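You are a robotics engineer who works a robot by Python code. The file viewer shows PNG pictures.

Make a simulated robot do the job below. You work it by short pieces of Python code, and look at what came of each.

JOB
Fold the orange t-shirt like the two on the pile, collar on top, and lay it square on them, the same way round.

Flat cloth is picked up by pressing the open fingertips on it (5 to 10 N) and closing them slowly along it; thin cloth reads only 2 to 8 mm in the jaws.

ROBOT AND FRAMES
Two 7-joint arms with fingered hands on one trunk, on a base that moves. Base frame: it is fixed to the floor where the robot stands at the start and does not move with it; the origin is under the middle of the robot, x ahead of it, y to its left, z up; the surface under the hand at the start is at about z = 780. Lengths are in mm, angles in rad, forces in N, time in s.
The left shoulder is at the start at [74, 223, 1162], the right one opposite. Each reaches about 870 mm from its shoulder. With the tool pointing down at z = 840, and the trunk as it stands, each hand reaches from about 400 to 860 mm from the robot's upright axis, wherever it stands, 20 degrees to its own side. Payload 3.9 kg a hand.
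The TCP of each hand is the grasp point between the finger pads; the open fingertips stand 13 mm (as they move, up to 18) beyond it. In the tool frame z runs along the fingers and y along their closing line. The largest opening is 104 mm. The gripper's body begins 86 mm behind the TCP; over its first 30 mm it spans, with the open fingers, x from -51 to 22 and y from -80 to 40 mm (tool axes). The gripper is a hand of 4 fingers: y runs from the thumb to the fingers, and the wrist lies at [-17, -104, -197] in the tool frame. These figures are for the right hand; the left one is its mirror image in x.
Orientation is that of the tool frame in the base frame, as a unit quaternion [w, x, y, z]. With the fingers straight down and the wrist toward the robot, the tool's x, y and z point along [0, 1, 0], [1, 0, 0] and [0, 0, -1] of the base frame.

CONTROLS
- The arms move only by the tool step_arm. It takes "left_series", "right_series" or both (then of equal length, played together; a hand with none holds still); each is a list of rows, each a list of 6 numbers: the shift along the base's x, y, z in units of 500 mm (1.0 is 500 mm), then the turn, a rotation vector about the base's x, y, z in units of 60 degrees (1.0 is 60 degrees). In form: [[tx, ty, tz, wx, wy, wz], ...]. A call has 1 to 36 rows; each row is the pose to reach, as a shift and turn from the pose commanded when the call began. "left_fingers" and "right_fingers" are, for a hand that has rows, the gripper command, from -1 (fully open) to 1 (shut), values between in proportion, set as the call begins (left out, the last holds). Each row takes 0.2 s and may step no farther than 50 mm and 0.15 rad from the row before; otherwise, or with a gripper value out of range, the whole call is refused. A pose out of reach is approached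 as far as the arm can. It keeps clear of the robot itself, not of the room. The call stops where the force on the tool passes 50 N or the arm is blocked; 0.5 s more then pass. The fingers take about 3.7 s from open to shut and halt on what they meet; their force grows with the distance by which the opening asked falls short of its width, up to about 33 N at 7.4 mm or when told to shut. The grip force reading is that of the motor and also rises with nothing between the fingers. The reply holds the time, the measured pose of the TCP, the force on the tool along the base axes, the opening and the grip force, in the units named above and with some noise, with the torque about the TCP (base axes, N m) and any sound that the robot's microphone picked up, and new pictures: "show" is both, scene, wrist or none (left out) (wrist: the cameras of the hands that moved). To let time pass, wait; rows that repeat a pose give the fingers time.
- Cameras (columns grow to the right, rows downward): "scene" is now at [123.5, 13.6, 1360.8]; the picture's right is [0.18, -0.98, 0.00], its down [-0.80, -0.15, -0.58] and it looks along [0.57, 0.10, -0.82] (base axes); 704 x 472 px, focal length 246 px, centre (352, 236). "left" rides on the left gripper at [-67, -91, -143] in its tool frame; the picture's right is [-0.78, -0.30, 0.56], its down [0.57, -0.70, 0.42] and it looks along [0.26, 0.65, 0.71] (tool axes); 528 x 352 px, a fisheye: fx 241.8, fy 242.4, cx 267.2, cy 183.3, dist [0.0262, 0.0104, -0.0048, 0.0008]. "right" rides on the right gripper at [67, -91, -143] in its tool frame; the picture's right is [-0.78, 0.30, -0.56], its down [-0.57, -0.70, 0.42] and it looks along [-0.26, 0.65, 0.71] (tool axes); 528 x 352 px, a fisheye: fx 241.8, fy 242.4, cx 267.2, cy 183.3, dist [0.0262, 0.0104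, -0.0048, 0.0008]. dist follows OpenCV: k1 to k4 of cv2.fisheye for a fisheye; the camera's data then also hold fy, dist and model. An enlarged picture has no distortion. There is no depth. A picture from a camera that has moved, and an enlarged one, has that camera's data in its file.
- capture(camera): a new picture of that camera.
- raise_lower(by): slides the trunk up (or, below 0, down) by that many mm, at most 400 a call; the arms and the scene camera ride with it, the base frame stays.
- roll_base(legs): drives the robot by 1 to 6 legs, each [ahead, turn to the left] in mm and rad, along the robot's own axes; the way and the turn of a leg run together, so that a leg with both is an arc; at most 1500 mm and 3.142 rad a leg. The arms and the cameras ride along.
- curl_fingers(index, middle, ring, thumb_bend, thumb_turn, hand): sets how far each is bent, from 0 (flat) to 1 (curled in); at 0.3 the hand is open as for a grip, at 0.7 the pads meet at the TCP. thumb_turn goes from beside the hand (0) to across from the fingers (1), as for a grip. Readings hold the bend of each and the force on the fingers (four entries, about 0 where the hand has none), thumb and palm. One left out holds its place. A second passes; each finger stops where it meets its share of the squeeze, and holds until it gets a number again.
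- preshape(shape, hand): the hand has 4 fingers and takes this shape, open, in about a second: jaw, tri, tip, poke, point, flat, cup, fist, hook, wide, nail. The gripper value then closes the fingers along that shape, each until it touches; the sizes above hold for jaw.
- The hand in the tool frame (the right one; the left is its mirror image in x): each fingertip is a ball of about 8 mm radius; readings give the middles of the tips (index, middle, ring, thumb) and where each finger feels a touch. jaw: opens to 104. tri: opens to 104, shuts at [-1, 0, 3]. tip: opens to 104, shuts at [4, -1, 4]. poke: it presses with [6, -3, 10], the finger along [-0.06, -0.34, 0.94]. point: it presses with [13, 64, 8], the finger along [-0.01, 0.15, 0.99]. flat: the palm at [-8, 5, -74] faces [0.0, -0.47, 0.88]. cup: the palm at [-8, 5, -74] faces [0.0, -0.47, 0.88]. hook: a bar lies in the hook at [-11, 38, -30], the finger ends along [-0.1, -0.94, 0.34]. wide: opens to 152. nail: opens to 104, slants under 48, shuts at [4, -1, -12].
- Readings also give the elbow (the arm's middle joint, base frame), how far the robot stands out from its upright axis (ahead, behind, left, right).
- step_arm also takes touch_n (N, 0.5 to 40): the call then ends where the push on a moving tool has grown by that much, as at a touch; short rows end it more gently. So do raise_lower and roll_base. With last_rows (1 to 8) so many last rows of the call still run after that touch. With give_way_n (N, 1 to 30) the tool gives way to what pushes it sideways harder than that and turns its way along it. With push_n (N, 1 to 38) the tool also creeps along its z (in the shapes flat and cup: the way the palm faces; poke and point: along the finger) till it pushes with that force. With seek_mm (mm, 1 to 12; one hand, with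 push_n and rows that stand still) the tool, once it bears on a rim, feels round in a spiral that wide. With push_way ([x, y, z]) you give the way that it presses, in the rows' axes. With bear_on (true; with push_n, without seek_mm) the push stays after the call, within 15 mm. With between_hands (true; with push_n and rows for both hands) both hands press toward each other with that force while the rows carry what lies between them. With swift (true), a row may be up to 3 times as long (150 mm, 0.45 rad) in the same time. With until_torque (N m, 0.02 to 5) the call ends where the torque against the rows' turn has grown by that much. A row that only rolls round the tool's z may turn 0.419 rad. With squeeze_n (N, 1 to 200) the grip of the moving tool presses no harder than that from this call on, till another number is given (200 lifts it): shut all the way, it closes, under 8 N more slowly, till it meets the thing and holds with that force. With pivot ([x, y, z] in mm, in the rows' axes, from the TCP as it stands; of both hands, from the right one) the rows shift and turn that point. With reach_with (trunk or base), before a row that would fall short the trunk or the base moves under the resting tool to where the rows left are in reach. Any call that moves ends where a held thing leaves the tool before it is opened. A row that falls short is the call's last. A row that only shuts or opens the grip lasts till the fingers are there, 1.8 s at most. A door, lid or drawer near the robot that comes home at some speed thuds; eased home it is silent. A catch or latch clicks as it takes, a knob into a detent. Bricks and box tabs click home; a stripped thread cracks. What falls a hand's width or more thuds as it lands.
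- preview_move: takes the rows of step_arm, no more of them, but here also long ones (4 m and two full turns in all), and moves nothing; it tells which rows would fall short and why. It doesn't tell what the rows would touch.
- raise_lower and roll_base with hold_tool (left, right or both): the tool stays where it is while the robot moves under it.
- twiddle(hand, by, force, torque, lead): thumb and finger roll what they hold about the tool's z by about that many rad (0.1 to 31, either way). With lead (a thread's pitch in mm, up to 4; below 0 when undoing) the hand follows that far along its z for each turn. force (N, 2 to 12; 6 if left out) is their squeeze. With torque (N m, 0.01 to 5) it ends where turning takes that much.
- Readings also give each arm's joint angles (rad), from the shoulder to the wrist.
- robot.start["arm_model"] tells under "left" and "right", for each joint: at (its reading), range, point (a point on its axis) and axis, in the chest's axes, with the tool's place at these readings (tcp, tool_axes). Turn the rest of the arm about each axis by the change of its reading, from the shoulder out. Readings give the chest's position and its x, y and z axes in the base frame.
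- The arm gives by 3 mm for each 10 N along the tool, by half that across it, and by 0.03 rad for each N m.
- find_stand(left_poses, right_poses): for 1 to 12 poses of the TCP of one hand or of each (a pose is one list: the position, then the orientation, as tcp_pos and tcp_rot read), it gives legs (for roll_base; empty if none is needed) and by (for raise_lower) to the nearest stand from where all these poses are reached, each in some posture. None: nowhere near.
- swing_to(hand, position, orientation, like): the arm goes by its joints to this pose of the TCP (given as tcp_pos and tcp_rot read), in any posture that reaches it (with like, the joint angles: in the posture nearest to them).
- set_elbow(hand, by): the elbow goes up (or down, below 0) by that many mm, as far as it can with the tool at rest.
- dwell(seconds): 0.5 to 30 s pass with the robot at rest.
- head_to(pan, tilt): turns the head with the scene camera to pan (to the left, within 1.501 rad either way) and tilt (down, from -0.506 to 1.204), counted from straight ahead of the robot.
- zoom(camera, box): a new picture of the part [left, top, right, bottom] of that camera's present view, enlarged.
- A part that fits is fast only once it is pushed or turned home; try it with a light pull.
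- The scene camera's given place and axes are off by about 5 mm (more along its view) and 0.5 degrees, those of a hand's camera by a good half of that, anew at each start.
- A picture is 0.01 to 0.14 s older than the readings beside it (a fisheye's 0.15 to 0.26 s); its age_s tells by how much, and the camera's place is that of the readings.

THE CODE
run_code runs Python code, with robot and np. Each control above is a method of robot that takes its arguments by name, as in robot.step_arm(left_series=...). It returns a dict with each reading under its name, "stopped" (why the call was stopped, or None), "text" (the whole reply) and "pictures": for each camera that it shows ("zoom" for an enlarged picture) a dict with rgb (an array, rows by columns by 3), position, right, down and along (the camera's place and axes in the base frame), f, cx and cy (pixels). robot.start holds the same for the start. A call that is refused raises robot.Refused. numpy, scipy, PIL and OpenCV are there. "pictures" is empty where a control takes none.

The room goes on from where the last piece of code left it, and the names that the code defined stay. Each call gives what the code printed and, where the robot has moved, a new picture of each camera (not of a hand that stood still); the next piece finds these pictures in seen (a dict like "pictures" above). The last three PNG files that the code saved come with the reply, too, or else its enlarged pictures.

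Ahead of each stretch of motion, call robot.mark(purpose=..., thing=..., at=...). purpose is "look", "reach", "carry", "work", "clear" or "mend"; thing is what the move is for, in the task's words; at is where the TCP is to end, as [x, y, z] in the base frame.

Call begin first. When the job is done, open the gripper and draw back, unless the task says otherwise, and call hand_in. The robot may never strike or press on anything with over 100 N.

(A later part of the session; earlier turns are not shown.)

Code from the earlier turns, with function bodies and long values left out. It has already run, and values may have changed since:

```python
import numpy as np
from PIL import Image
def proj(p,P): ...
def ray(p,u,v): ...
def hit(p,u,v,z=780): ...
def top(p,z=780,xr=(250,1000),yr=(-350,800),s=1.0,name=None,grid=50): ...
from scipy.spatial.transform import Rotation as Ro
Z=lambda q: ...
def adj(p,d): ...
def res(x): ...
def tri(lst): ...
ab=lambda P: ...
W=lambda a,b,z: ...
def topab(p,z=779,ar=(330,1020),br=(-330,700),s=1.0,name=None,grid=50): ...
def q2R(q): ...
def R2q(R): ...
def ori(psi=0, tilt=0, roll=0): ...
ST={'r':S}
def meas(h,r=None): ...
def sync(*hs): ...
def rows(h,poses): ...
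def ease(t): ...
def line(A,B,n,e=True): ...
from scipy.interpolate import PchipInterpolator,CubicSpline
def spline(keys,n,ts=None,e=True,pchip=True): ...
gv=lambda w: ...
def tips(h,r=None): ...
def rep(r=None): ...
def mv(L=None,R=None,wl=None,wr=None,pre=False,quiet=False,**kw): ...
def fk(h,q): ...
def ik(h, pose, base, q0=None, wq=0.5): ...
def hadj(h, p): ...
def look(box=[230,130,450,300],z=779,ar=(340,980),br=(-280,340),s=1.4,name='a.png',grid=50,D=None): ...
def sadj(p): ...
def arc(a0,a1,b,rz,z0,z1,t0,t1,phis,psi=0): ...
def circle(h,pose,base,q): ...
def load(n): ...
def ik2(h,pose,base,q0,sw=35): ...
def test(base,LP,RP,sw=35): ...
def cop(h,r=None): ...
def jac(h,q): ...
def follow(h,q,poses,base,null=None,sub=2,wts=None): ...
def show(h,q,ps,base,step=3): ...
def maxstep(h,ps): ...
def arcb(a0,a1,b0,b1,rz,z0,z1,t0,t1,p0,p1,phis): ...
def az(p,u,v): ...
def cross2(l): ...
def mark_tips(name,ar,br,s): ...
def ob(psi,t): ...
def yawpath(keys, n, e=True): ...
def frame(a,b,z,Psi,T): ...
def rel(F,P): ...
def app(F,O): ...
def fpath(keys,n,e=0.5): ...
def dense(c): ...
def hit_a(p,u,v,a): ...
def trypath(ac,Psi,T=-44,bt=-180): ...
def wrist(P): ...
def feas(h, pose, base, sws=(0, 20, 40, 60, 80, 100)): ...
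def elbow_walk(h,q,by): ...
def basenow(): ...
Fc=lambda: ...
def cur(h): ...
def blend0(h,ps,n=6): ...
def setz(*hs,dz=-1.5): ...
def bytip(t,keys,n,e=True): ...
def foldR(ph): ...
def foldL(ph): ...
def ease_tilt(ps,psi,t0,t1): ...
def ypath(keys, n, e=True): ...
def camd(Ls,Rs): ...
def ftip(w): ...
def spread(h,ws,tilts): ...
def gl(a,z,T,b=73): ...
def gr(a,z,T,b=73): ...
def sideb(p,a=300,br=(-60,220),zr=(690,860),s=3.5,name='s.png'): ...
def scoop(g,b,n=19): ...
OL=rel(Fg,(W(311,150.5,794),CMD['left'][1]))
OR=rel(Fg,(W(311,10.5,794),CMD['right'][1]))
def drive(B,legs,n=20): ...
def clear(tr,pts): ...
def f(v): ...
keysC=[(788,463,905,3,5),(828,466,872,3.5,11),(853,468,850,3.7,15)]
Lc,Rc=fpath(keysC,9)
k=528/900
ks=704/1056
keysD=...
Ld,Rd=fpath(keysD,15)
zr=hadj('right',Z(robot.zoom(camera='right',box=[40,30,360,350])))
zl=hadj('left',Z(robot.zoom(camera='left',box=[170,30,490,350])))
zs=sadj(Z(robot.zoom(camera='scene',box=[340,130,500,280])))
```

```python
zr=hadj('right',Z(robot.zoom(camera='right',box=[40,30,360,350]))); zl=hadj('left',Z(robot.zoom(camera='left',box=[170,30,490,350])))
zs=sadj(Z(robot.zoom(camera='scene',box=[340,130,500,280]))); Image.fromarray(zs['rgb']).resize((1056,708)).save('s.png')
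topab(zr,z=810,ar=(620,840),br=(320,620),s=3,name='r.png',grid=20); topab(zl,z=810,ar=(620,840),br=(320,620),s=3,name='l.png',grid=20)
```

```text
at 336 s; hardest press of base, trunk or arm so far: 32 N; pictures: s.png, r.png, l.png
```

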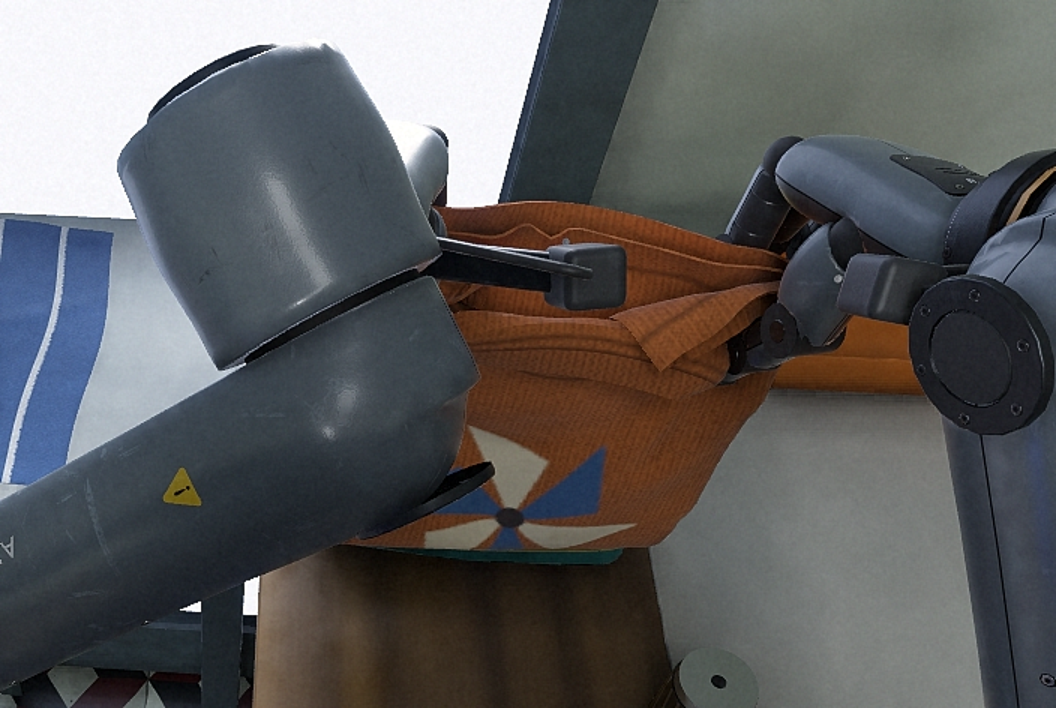

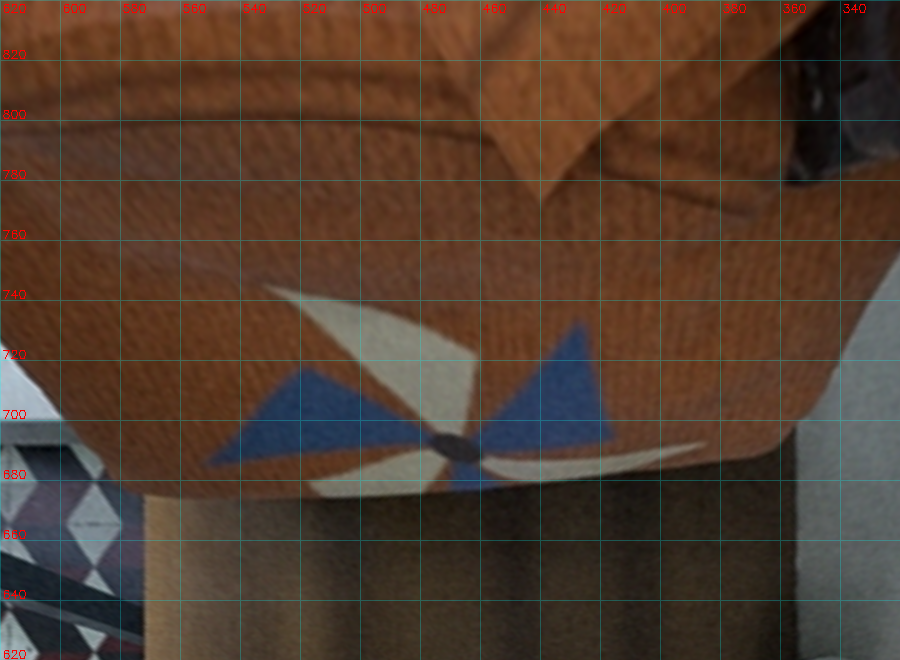

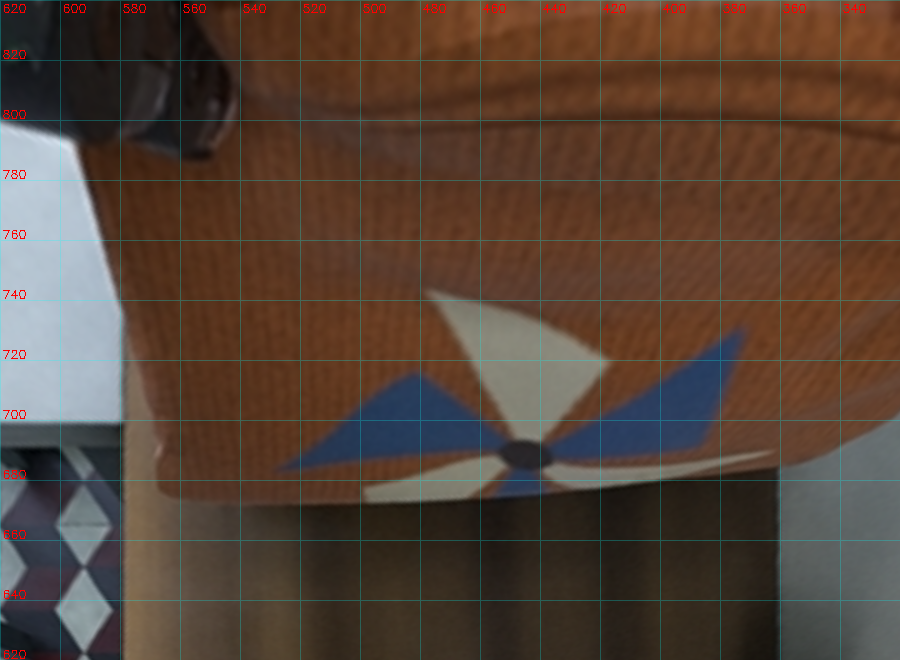

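```python
robot.mark(purpose='carry',thing='orange t-shirt',at=W(841,468,854).round().tolist())
keysE=[(692,460.5,995,0,-9),(698,460,980,0,-7),(708,460,966,0.5,-4),(737,461,940,1.5,2),(779,463,904,2.5,11),(812,465.5,876,3,19)]
Le,Re=fpath(keysE,17)
r=mv(Le,Re)
zr=hadj('right',Z(robot.zoom(camera='right',box=[20,60,310,350]))); zl=hadj('left',Z(robot.zoom(camera='left',box=[220,60,510,350])))
zs=sadj(Z(robot.zoom(camera='scene',box=[350,150,480,270]))); Image.fromarray(zs['rgb']).resize((1056,708)).save('s.png')
topab(zr,z=835,ar=(640,960),br=(320,620),s=3,name='r.png',grid=20); topab(zl,z=835,ar=(640,960),br=(320,620),s=3,name='l.png',grid=20)
print(ab(zr['position']),ab(zl['position']))
```

```text
t 339.8 stopped None base [83.7, 616.0, 0.066] chest z 1182.3
left ab [808.2 534.9 876.1] err [-0.2 -0.5  0.1] 0.3 F [-0.6, 0.1, 0.2] w 0.0 gf 17.9 ff [0.0, 0.0, 0.1, 0.0, 0.0, 0.0]
   tips [[813.6, 526.8, 871.4], [813.6, 544.2, 866.7], [807.8, 562.5, 869.6], [795.6, 537.0, 876.2]] q [0.747, 0.199, -0.56, 1.44, 0.49, -1.541, 0.934] elb [503. 802. 990.]
right ab [815.1 395.9 876.1] err [-0.6  0.4  0.1] 0.3 F [0.1, -0.1, 0.1] w 0.0 gf 17.9 ff [0.1, 0.0, 0.1, 0.0, 0.1, 0.1]
   tips [[816.3, 404.0, 872.8], [817.6, 387.3, 867.6], [816.5, 367.5, 870.5], [798.3, 393.1, 876.5]] q [0.705, 0.298, -0.257, 1.372, 0.625, -1.592, 0.318] elb [449. 296. 992.]
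[ 776.00034695  422.30075776 1053.95734363] [ 768.53540227  505.65261207 1051.50030873]
at 340 s; hardest press of base, trunk or arm so far: 32 N; pictures: scene, right, left, s.png, r.png, l.png
```

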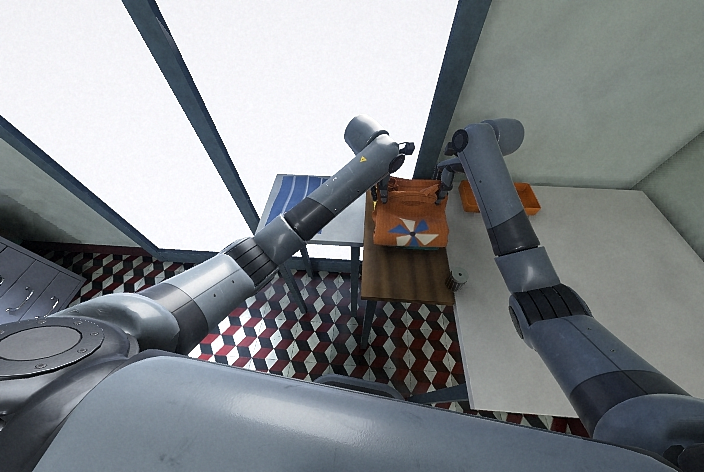

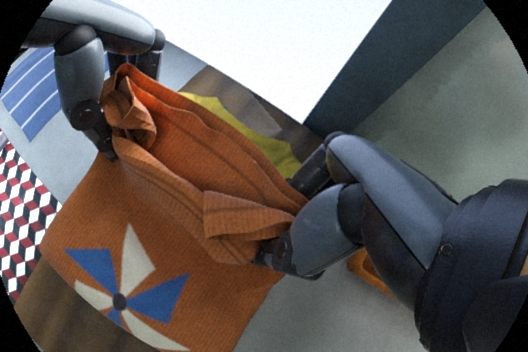

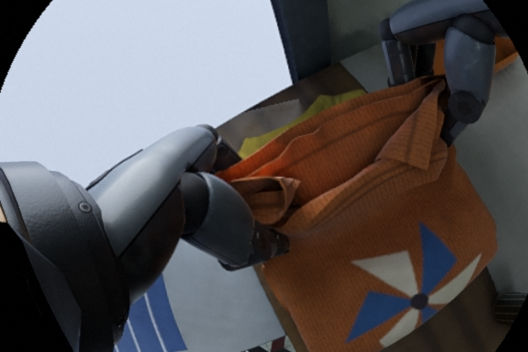

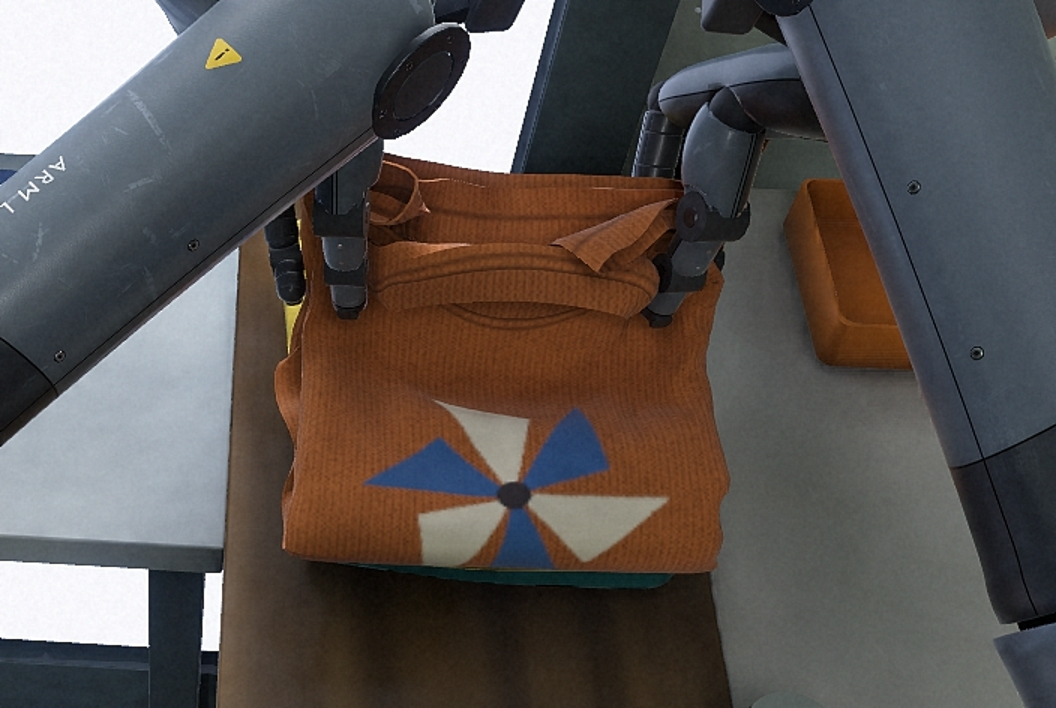

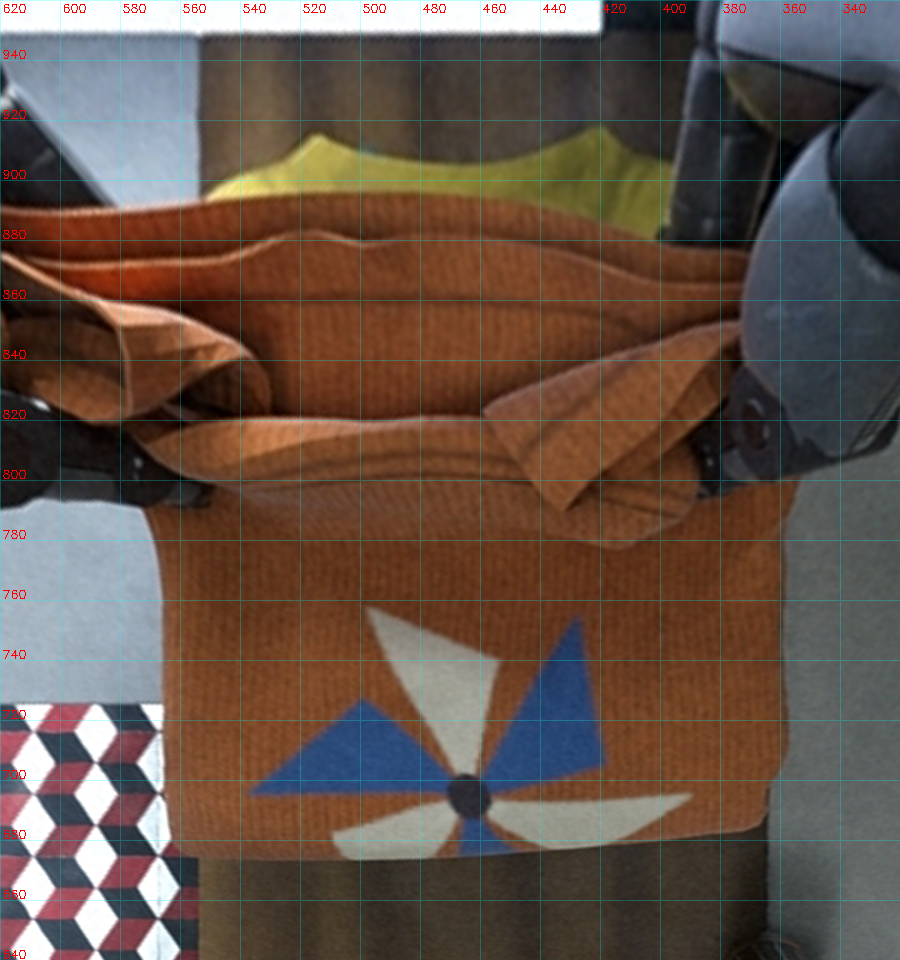

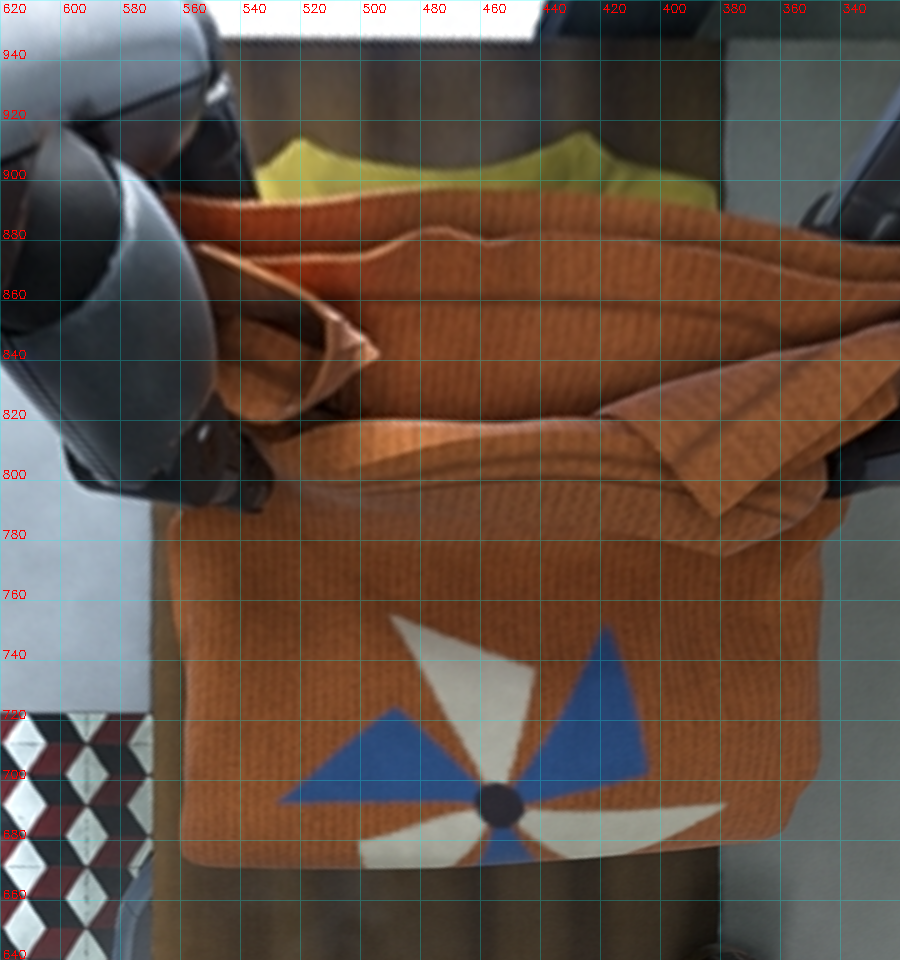

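```python
print(OL, OR)
rep(ST['r']) if 'rep' in globals() else None
```

```text
(array([-1.17196474e-14,  7.00000000e+01,  3.09063354e-14]), Rotation.from_matrix(array([[ 8.52511807e-02,  9.96194698e-01, -1.81206978e-02],
                            [ 9.74425454e-01, -8.71557427e-02, -2.07120524e-01],
                            [-2.07911691e-01, -1.38777878e-17, -9.78147601e-01]]))) (array([-8.79037757e-15, -7.00000000e+01,  2.53368337e-14]), Rotation.from_matrix(array([[-8.52511807e-02,  9.96194698e-01, -1.81206978e-02],
                            [ 9.74425454e-01,  8.71557427e-02,  2.07120524e-01],
                            [ 2.07911691e-01,  6.93889390e-17, -9.78147601e-01]])))
t 339.8 stopped None base [83.7, 616.0, 0.066] chest z 1182.3
left ab [808.2 534.9 876.1] err [-0.2 -0.5  0.1] 0.3 F [-0.6, 0.1, 0.2] w 0.0 gf 17.9 ff [0.0, 0.0, 0.1, 0.0, 0.0, 0.0]
   tips [[813.6, 526.8, 871.4], [813.6, 544.2, 866.7], [807.8, 562.5, 869.6], [795.6, 537.0, 876.2]] q [0.747, 0.199, -0.56, 1.44, 0.49, -1.541, 0.934] elb [503. 802. 990.]
right ab [815.1 395.9 876.1] err [-0.6  0.4  0.1] 0.3 F [0.1, -0.1, 0.1] w 0.0 gf 17.9 ff [0.1, 0.0, 0.1, 0.0, 0.1, 0.1]
   tips [[816.3, 404.0, 872.8], [817.6, 387.3, 867.6], [816.5, 367.5, 870.5], [798.3, 393.1, 876.5]] q [0.705, 0.298, -0.257, 1.372, 0.625, -1.592, 0.318] elb [449. 296. 992.]
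at 340 s; hardest press of base, trunk or arm so far: 32 N; pictures: none, as the robot has not moved
```

```python
q=robot.zoom(camera='scene',box=[330,130,500,290]); Image.fromarray(q['pictures']['zoom']['rgb']).save('a.png')
q=robot.capture(camera='left'); Image.fromarray(q['pictures']['left']['rgb']).resize((1056,704),Image.LANCZOS).save('b.png')
q=robot.capture(camera='right'); Image.fromarray(q['pictures']['right']['rgb']).resize((1056,704),Image.LANCZOS).save('c.png')
```

```text
at 340 s; hardest press of base, trunk or arm so far: 32 N; pictures: a.png, b.png, c.png
```

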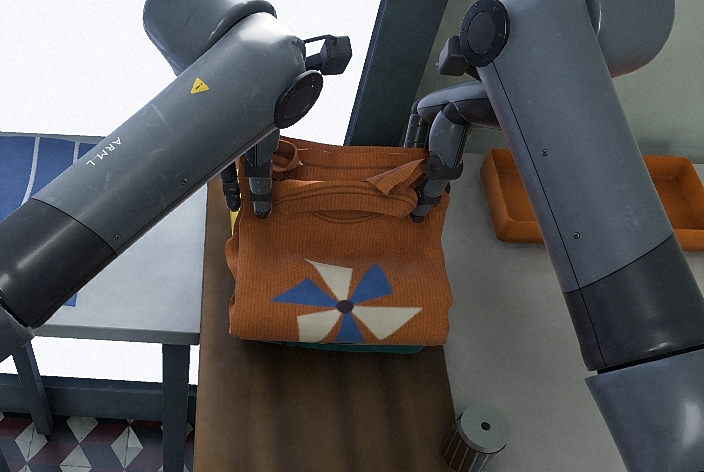

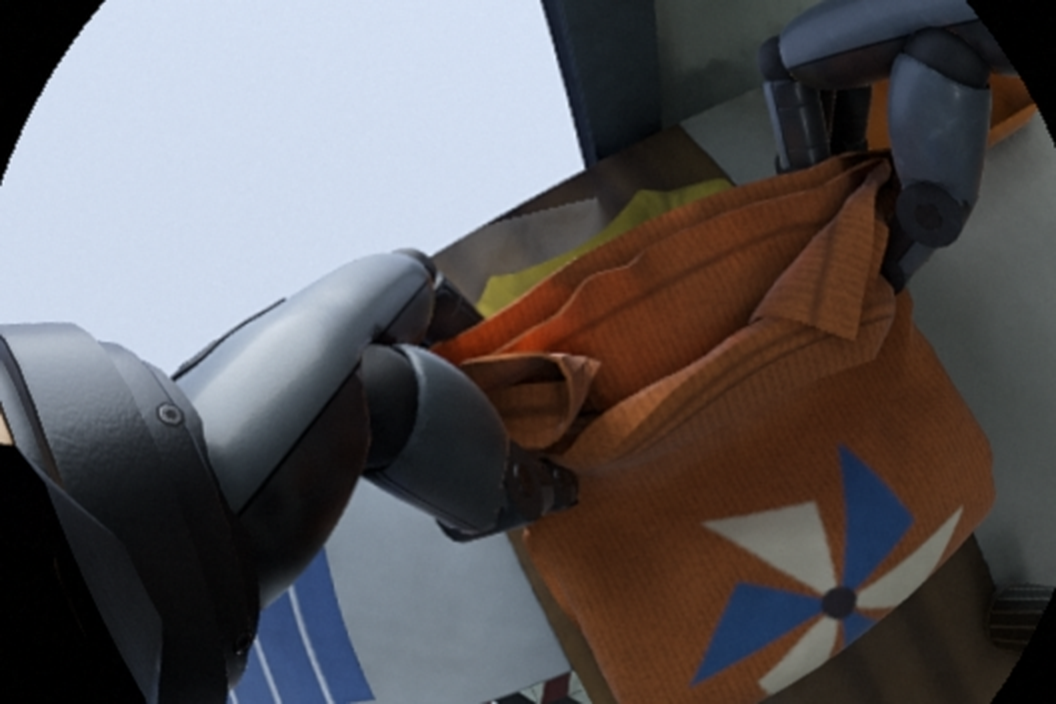

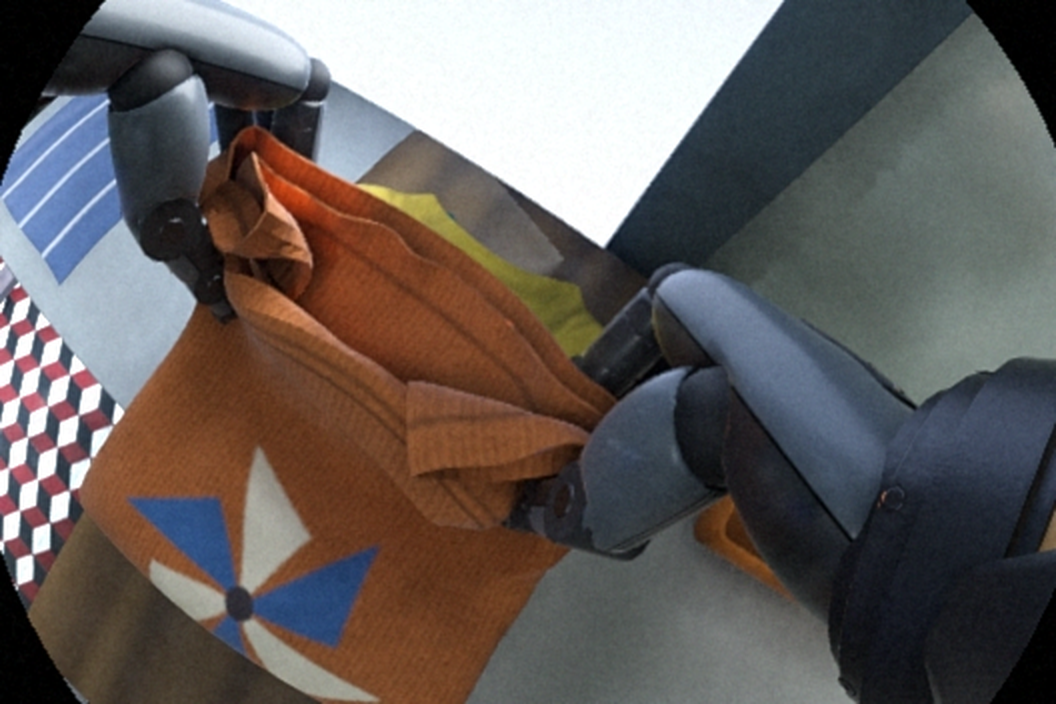

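```python
robot.mark(purpose='carry',thing='folded orange t-shirt onto the pile',at=W(836,468,857).round().tolist())
Ls,Rs=fpath([(812,465.5,876,3,19),(826,467,864,3,24),(836,468,857,3,27)],8)
r=mv(Ls,Rs)
q=robot.zoom(camera='scene',box=[330,130,500,290]); Image.fromarray(q['pictures']['zoom']['rgb']).save('a.png'); ps=sadj(Z(q))
pl=hadj('left',robot.capture(camera='left')['pictures']['left']); pr=hadj('right',robot.capture(camera='right')['pictures']['right'])
A=topab(ps,z=830,ar=(620,1000),br=(300,620),s=2,name='b.png',grid=20)
```

```text
t 341.9 stopped None base [83.7, 616.0, 0.066] chest z 1181.1
left ab [832.3 537.2 857.3] err [-0.  -0.7  0.3] 0.5 F [-0.5, -0.1, 0.0] w 0.0 gf 17.8 ff [0.1, 0.0, 0.1, 0.0, 0.0, 0.0]
   tips [[837.0, 529.1, 852.0], [836.4, 546.5, 847.2], [831.1, 564.9, 850.8], [819.9, 539.4, 859.1]] q [0.899, 0.201, -0.579, 1.159, 0.686, -1.496, 0.885] elb [ 531.  790. 1024.]
right ab [839.5 397.9 857.3] err [-0.1 -0.2  0.3] 0.5 F [-0.1, -0.1, 0.1] w 0.0 gf 18.1 ff [0.0, 0.0, 0.0, 0.0, 0.0, 0.1]
   tips [[840.3, 405.8, 853.8], [840.9, 389.1, 848.6], [840.4, 369.4, 852.0], [822.4, 394.3, 861.1]] q [0.911, 0.262, -0.297, 0.99, 0.689, -1.566, 0.262] elb [ 491.  319. 1036.]
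at 342 s; hardest press of base, trunk or arm so far: 32 N; pictures: scene, right, left, a.png, b.png
```

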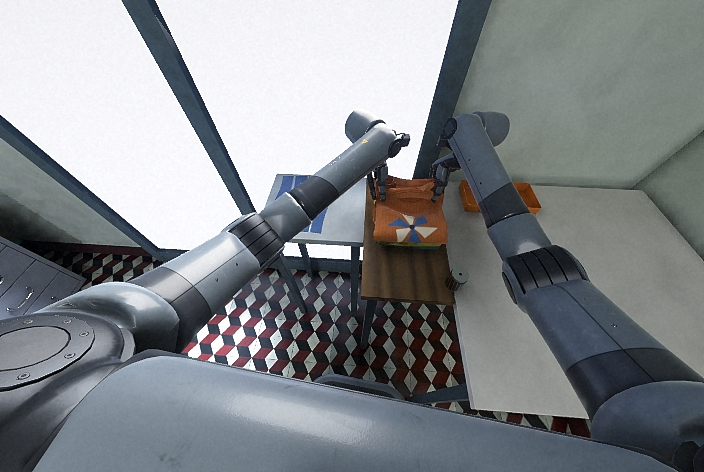

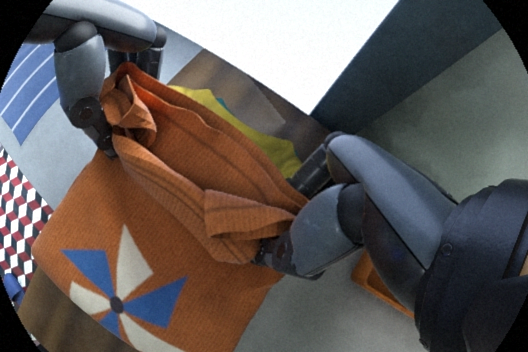

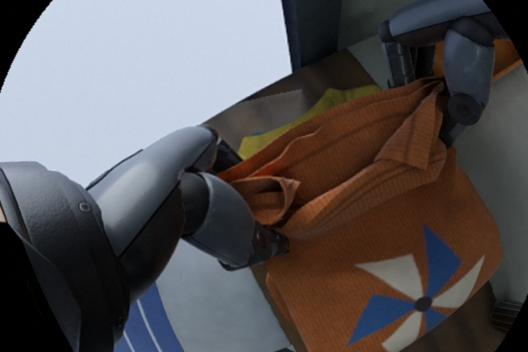

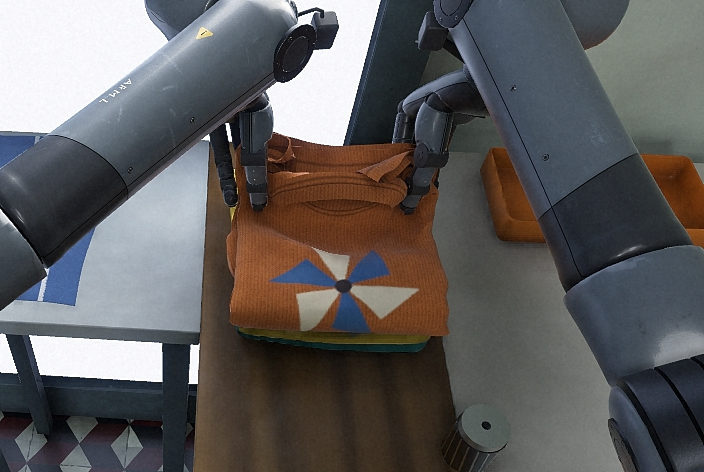

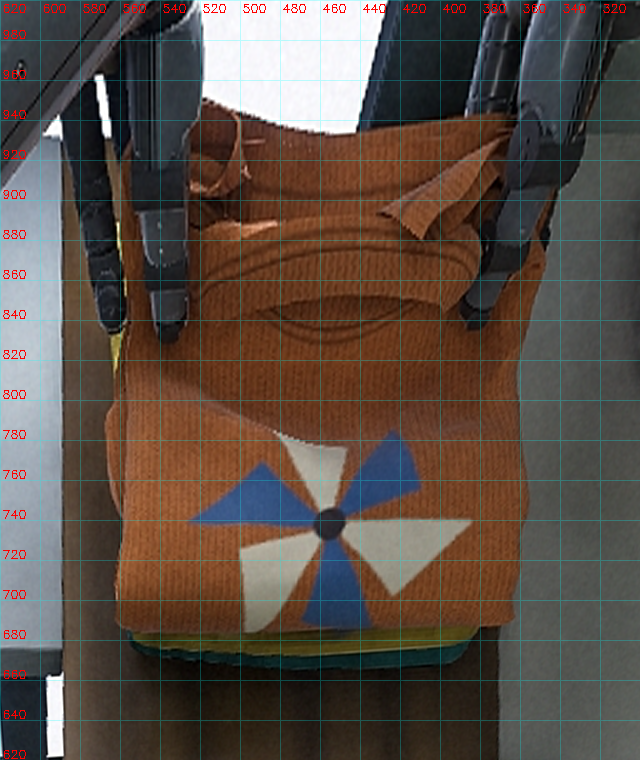

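```python
ql=robot.zoom(camera='left',box=[220,60,510,350]); zl=hadj('left',Z(ql)); Image.fromarray(zl['rgb']).save('b.png')
qr=robot.zoom(camera='right',box=[20,60,310,350]); zr=hadj('right',Z(qr)); Image.fromarray(zr['rgb']).save('c.png')
print(zl['rgb'].shape,zr['rgb'].shape)
```

```text
(528, 528, 3) (528, 528, 3)
at 342 s; hardest press of base, trunk or arm so far: 32 N; pictures: b.png, c.png
```

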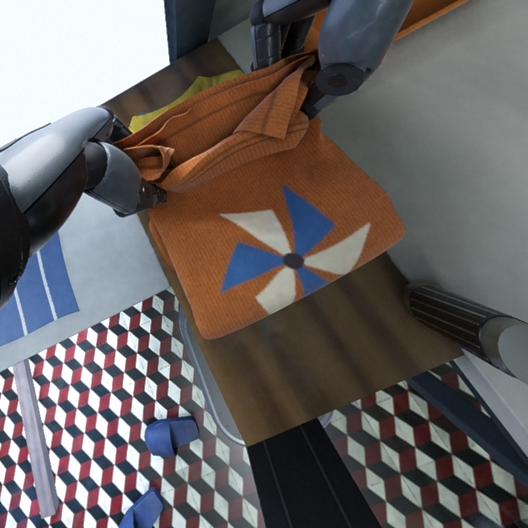

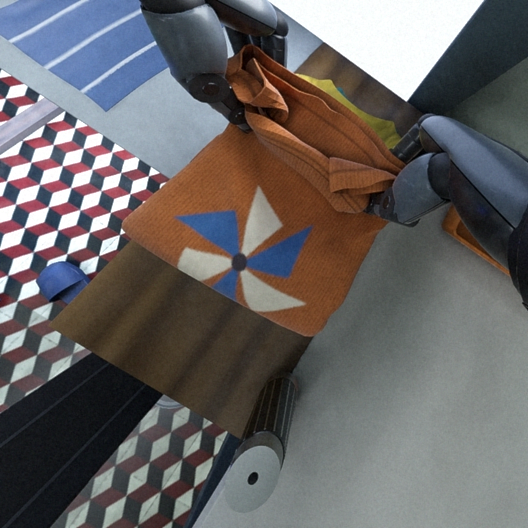

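```python
pts={'star':((293,261),(239,262),(344,286)),'whiteTopTip':((220,214),(259,185),(311,247)),'blueRtip':((284,185),(313,226),(375,251)),'blueLtip':((222,291),(175,216),(270,279)),'whiteRtip':((371,222),(306,304),(419,289)),'cornerL':((207,338),(123,227),(232,322)),'cornerR':((405,233),(313,336),(448,334)),'flapR1':((236,127),(330,158),(362,170)),'flapR2':((285,139),(330,192),(383,184))}
for k,(l,rr,s) in pts.items():
    P,e=tri([(zl,*l),(zr,*rr),(ps,*s)]); P2,e2=tri([(zl,*l),(zr,*rr)]); print(k,np.round(ab(P)),e,np.round(ab(P2)),e2)
```

```text
star [720. 461. 854.] [2.1, 2.4, 0.5] [723. 462. 858.] [2.0, 2.0]
whiteTopTip [776. 491. 844.] [1.7, 5.4, 4.9] [778. 492. 852.] [2.6, 2.6]
blueRtip [773. 426. 844.] [2.4, 3.1, 0.9] [775. 428. 850.] [2.5, 2.5]
blueLtip [723. 527. 854.] [2.8, 2.5, 0.9] [728. 524. 863.] [1.9, 1.9]
whiteRtip [721. 393. 855.] [2.4, 2.1, 0.8] [723. 394. 858.] [2.1, 2.1]
cornerL [686. 562. 837.] [2.5, 3.9, 1.6] [696. 556. 851.] [1.7, 1.7]
cornerR [690. 364. 832.] [4.0, 3.0, 1.6] [700. 371. 846.] [1.9, 1.9]
flapR1 [836. 447. 888.] [1.6, 2.6, 4.1] [836. 449. 889.] [0.6, 0.6]
flapR2 [812. 429. 895.] [2.3, 4.5, 2.6] [813. 432. 902.] [2.7, 2.7]
at 342 s; hardest press of base, trunk or arm so far: 32 N; pictures: none, as the robot has not moved
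```

```python
def fpath2(keys,n,e=0.5):
    # keys: a,b,z,Psi,T,halfspacing,roll
    K=np.array(keys,float); d=np.linalg.norm(np.diff(K[:,:3],axis=0),axis=1)+1.0*np.abs(np.diff(K[:,3]))+1.0*np.abs(np.diff(K[:,4]))+np.abs(np.diff(K[:,5]))+1e-3
    f=PchipInterpolator(np.r_[0,np.cumsum(d)]/d.sum(),K); Ls=[];Rs=[]
    for i in range(1,n+1):
        t=i/n; t=e*ease(t)+(1-e)*t; v=f(t); F=frame(*v[:5]); dr=np.radians(v[6]-12)
        Ls.append(app(F,(np.array([0,v[5],0]),Ro.from_rotvec([-dr,0,0])*OL[1]))); Rs.append(app(F,(np.array([0,-v[5],0]),Ro.from_rotvec([dr,0,0])*OR[1])))
    return Ls,Rs
Ls,Rs=fpath2([(841,468.3,854,3,27,70,12),(862,469,853,3,15,70,12),(890,470,853,3,0,66,14),(928,471,858,3,-12,60,17)],20)
print(camd(Ls,Rs))
for l,rr in list(zip(Ls,Rs))[::3]+[(Ls[-1],Rs[-1])]:
    print([np.round(ab(l[0]+l[1].apply(t))).tolist() for t in([0,-30,5],[11,30,6],[33,30,2])],[np.round(ab(rr[0]+rr[1].apply(t))).tolist() for t in([0,-30,5],[-11,30,6],[-33,30,2])])
mv(Ls,Rs,pre=True)
```

```text
[85, 85, 85, 85, 85, 85, 85, 85, 86, 86, 87, 88, 88, 89, 89, 90, 90, 91, 91, 92]
[[811.0, 538.0, 862.0], [864.0, 546.0, 833.0], [864.0, 569.0, 832.0]] [[818.0, 395.0, 862.0], [872.0, 393.0, 833.0], [874.0, 371.0, 832.0]]
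[[821.0, 539.0, 858.0], [877.0, 547.0, 835.0], [877.0, 569.0, 834.0]] [[828.0, 396.0, 858.0], [885.0, 393.0, 835.0], [887.0, 371.0, 834.0]]
[[834.0, 539.0, 854.0], [892.0, 547.0, 839.0], [893.0, 569.0, 838.0]] [[841.0, 396.0, 854.0], [900.0, 394.0, 839.0], [903.0, 372.0, 838.0]]
[[849.0, 537.0, 850.0], [909.0, 545.0, 843.0], [910.0, 567.0, 842.0]] [[856.0, 400.0, 850.0], [917.0, 398.0, 843.0], [920.0, 375.0, 842.0]]
[[865.0, 535.0, 847.0], [926.0, 543.0, 847.0], [927.0, 565.0, 845.0]] [[872.0, 403.0, 847.0], [933.0, 401.0, 847.0], [937.0, 379.0, 845.0]]
[[881.0, 533.0, 846.0], [941.0, 541.0, 851.0], [943.0, 563.0, 849.0]] [[888.0, 406.0, 846.0], [949.0, 404.0, 851.0], [952.0, 382.0, 849.0]]
[[894.0, 531.0, 847.0], [954.0, 539.0, 855.0], [955.0, 561.0, 853.0]] [[900.0, 408.0, 847.0], [960.0, 406.0, 855.0], [964.0, 384.0, 853.0]]
[[897.0, 531.0, 847.0], [956.0, 539.0, 856.0], [958.0, 561.0, 854.0]] [[903.0, 408.0, 847.0], [963.0, 407.0, 856.0], [967.0, 385.0, 854.0]]
every row is in reach
left fingertips at the last pose, as now bent (base frame): [[833.0, 668.0, 857.0], [833.0, 686.0, 852.0], [823.0, 703.0, 851.0], [814.0, 675.0, 852.0]]
right fingertips at the last pose, as now bent (base frame): [[852.0, 567.0, 857.0], [859.0, 551.0, 851.0], [861.0, 532.0, 851.0], [836.0, 553.0, 850.0]]
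at 342 s; hardest press of base, trunk or arm so far: 32 N; pictures: scene
```

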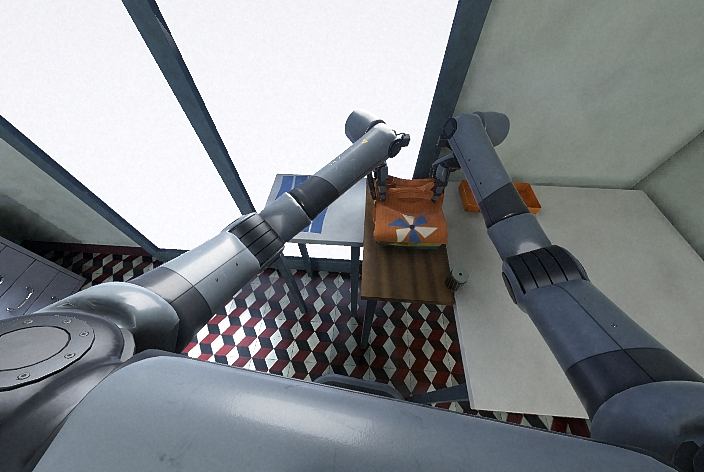

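```python
robot.mark(purpose='carry',thing='folded orange t-shirt onto the pile',at=W(842,468.3,853).round().tolist())
Ls,Rs=fpath([(836,468,857,3,27),(842,468.3,853,3,27)],2); r=mv(Ls,Rs,quiet=True)
robot.mark(purpose='work',thing='lay the collar end of the orange t-shirt flat',at=W(880,469.5,853).round().tolist())
Ls,Rs=fpath2([(842,468.3,853,3,27,70,12),(861,469,853,3,16,70,12),(880,469.5,853,3,5,68,12)],11,e=0.2)
r=mv(Ls,Rs,wl=45,wr=45)
q=robot.zoom(camera='scene',box=[330,130,500,290]); Image.fromarray(q['pictures']['zoom']['rgb']).save('a.png'); ps=sadj(Z(q))
ql=robot.zoom(camera='left',box=[200,30,470,300]); zl=hadj('left',Z(ql)); Image.fromarray(zl['rgb']).save('b.png')
qr=robot.zoom(camera='right',box=[60,30,330,300]); zr=hadj('right',Z(qr)); Image.fromarray(zr['rgb']).save('c.png')
```

```text
t 345.6 stopped None base [83.7, 616.0, 0.066] chest z 1181.8
left ab [876.9 537.1 852.8] err [ 0.4 -0.3 -0.2] 0.4 F [-0.4, 0.3, 0.6] w 45.6 gf 0.1 ff [0.1, 0.0, 0.0, 0.0, 0.0, 0.0]
   tips [[905.7, 525.5, 848.0], [907.0, 545.0, 843.9], [907.9, 567.1, 842.9], [845.5, 537.6, 852.6]] q [0.815, 0.264, -0.709, 1.271, 0.412, -1.203, 0.967] elb [ 517.  812. 1006.]
right ab [883.7 401.6 853.7] err [ 0.2 -0.   0.7] 0.1 F [0.0, -0.3, 0.2] w 45.6 gf 0.1 ff [0.0, 0.0, 0.0, 0.0, 0.0, 0.0]
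   tips [[912.9, 416.0, 850.0], [914.7, 396.5, 845.1], [917.0, 374.3, 844.3], [852.3, 397.6, 852.9]] q [0.747, 0.269, -0.286, 1.196, 0.574, -1.232, 0.223] elb [459. 308. 998.]
at 346 s; hardest press of base, trunk or arm so far: 32 N; pictures: scene, right, left, a.png, b.png, c.png
```

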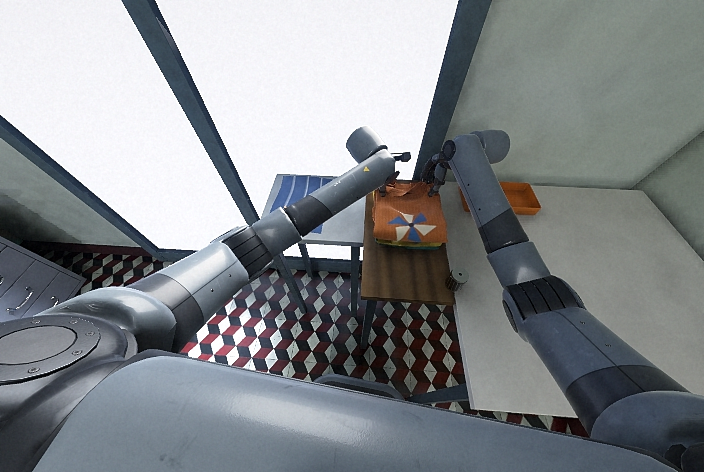

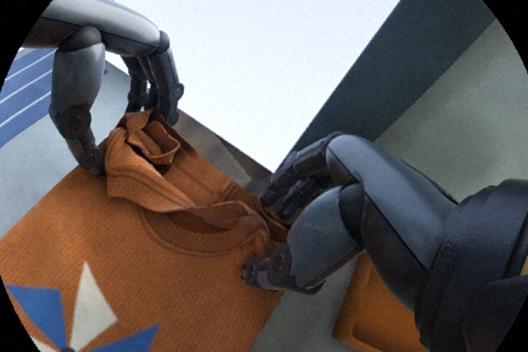

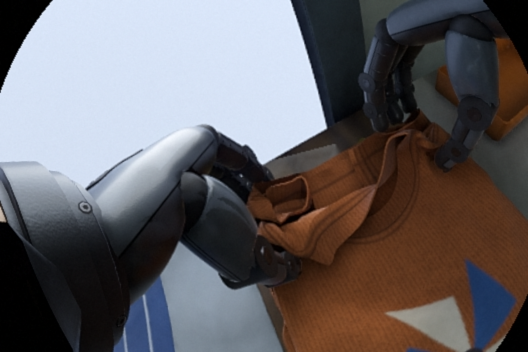

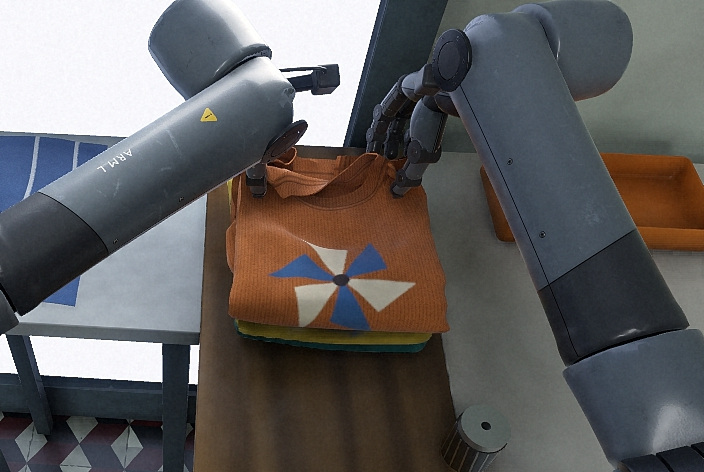

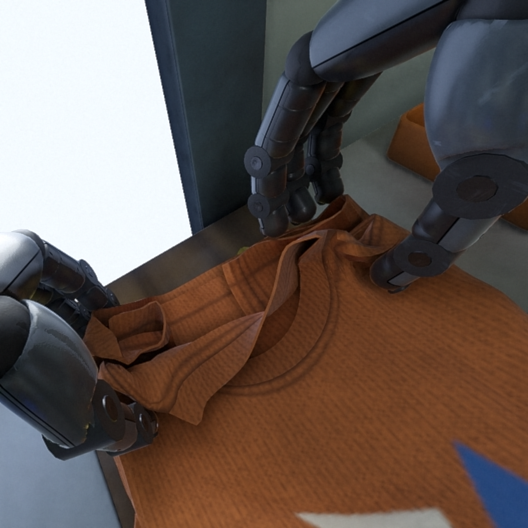

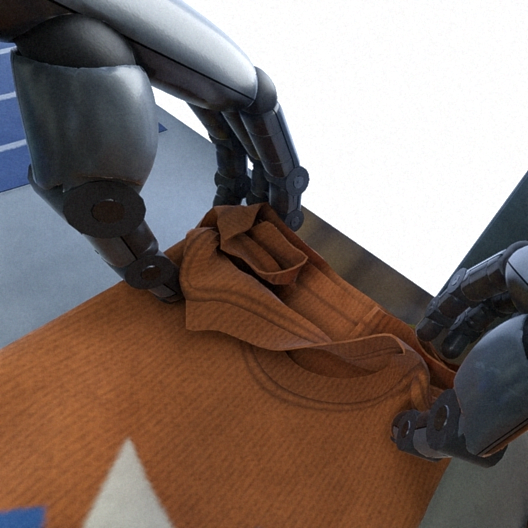

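```python
pts={'Lpeak':((199,425),(187,330),(279,198)),'Lsh':((103,362),(191,231),(272,160)),'seamHem':((223,266),(378,310),(336,158)),'Rpeak':((325,231),(396,338),(371,153)),'neckLow':((300,381),(296,408),(346,208))}
for k,(l,rr,s) in pts.items():
    P,e=tri([(zl,*l),(zr,*rr),(ps,*s)]); P2,e2=tri([(zl,*l),(zr,*rr)]); print(k,np.round(ab(P)),e,np.round(ab(P2)),e2)
A=topab(ps,z=830,ar=(620,1000),br=(300,620),s=2,name='a.png',grid=20)
A=topab(zl,z=835,ar=(760,980),br=(330,600),s=3,name='b.png',grid=20)
A=topab(zr,z=835,ar=(760,980),br=(330,600),s=3,name='c.png',grid=20)
```

```text
Lpeak [833. 513. 847.] [4.3, 1.5, 3.4] [831. 509. 856.] [1.6, 1.6]
Lsh [864. 531. 879.] [6.0, 2.5, 7.9] [865. 532. 882.] [2.3, 2.3]
seamHem [912. 449. 834.] [3.0, 1.2, 3.1] [908. 448. 841.] [0.8, 0.8]
Rpeak [868. 427. 888.] [4.6, 5.3, 5.9] [865. 427. 897.] [3.1, 3.1]
neckLow [833. 451. 836.] [5.3, 2.4, 3.6] [835. 452. 822.] [2.5, 2.5]
at 346 s; hardest press of base, trunk or arm so far: 32 N; pictures: a.png, b.png, c.png
```

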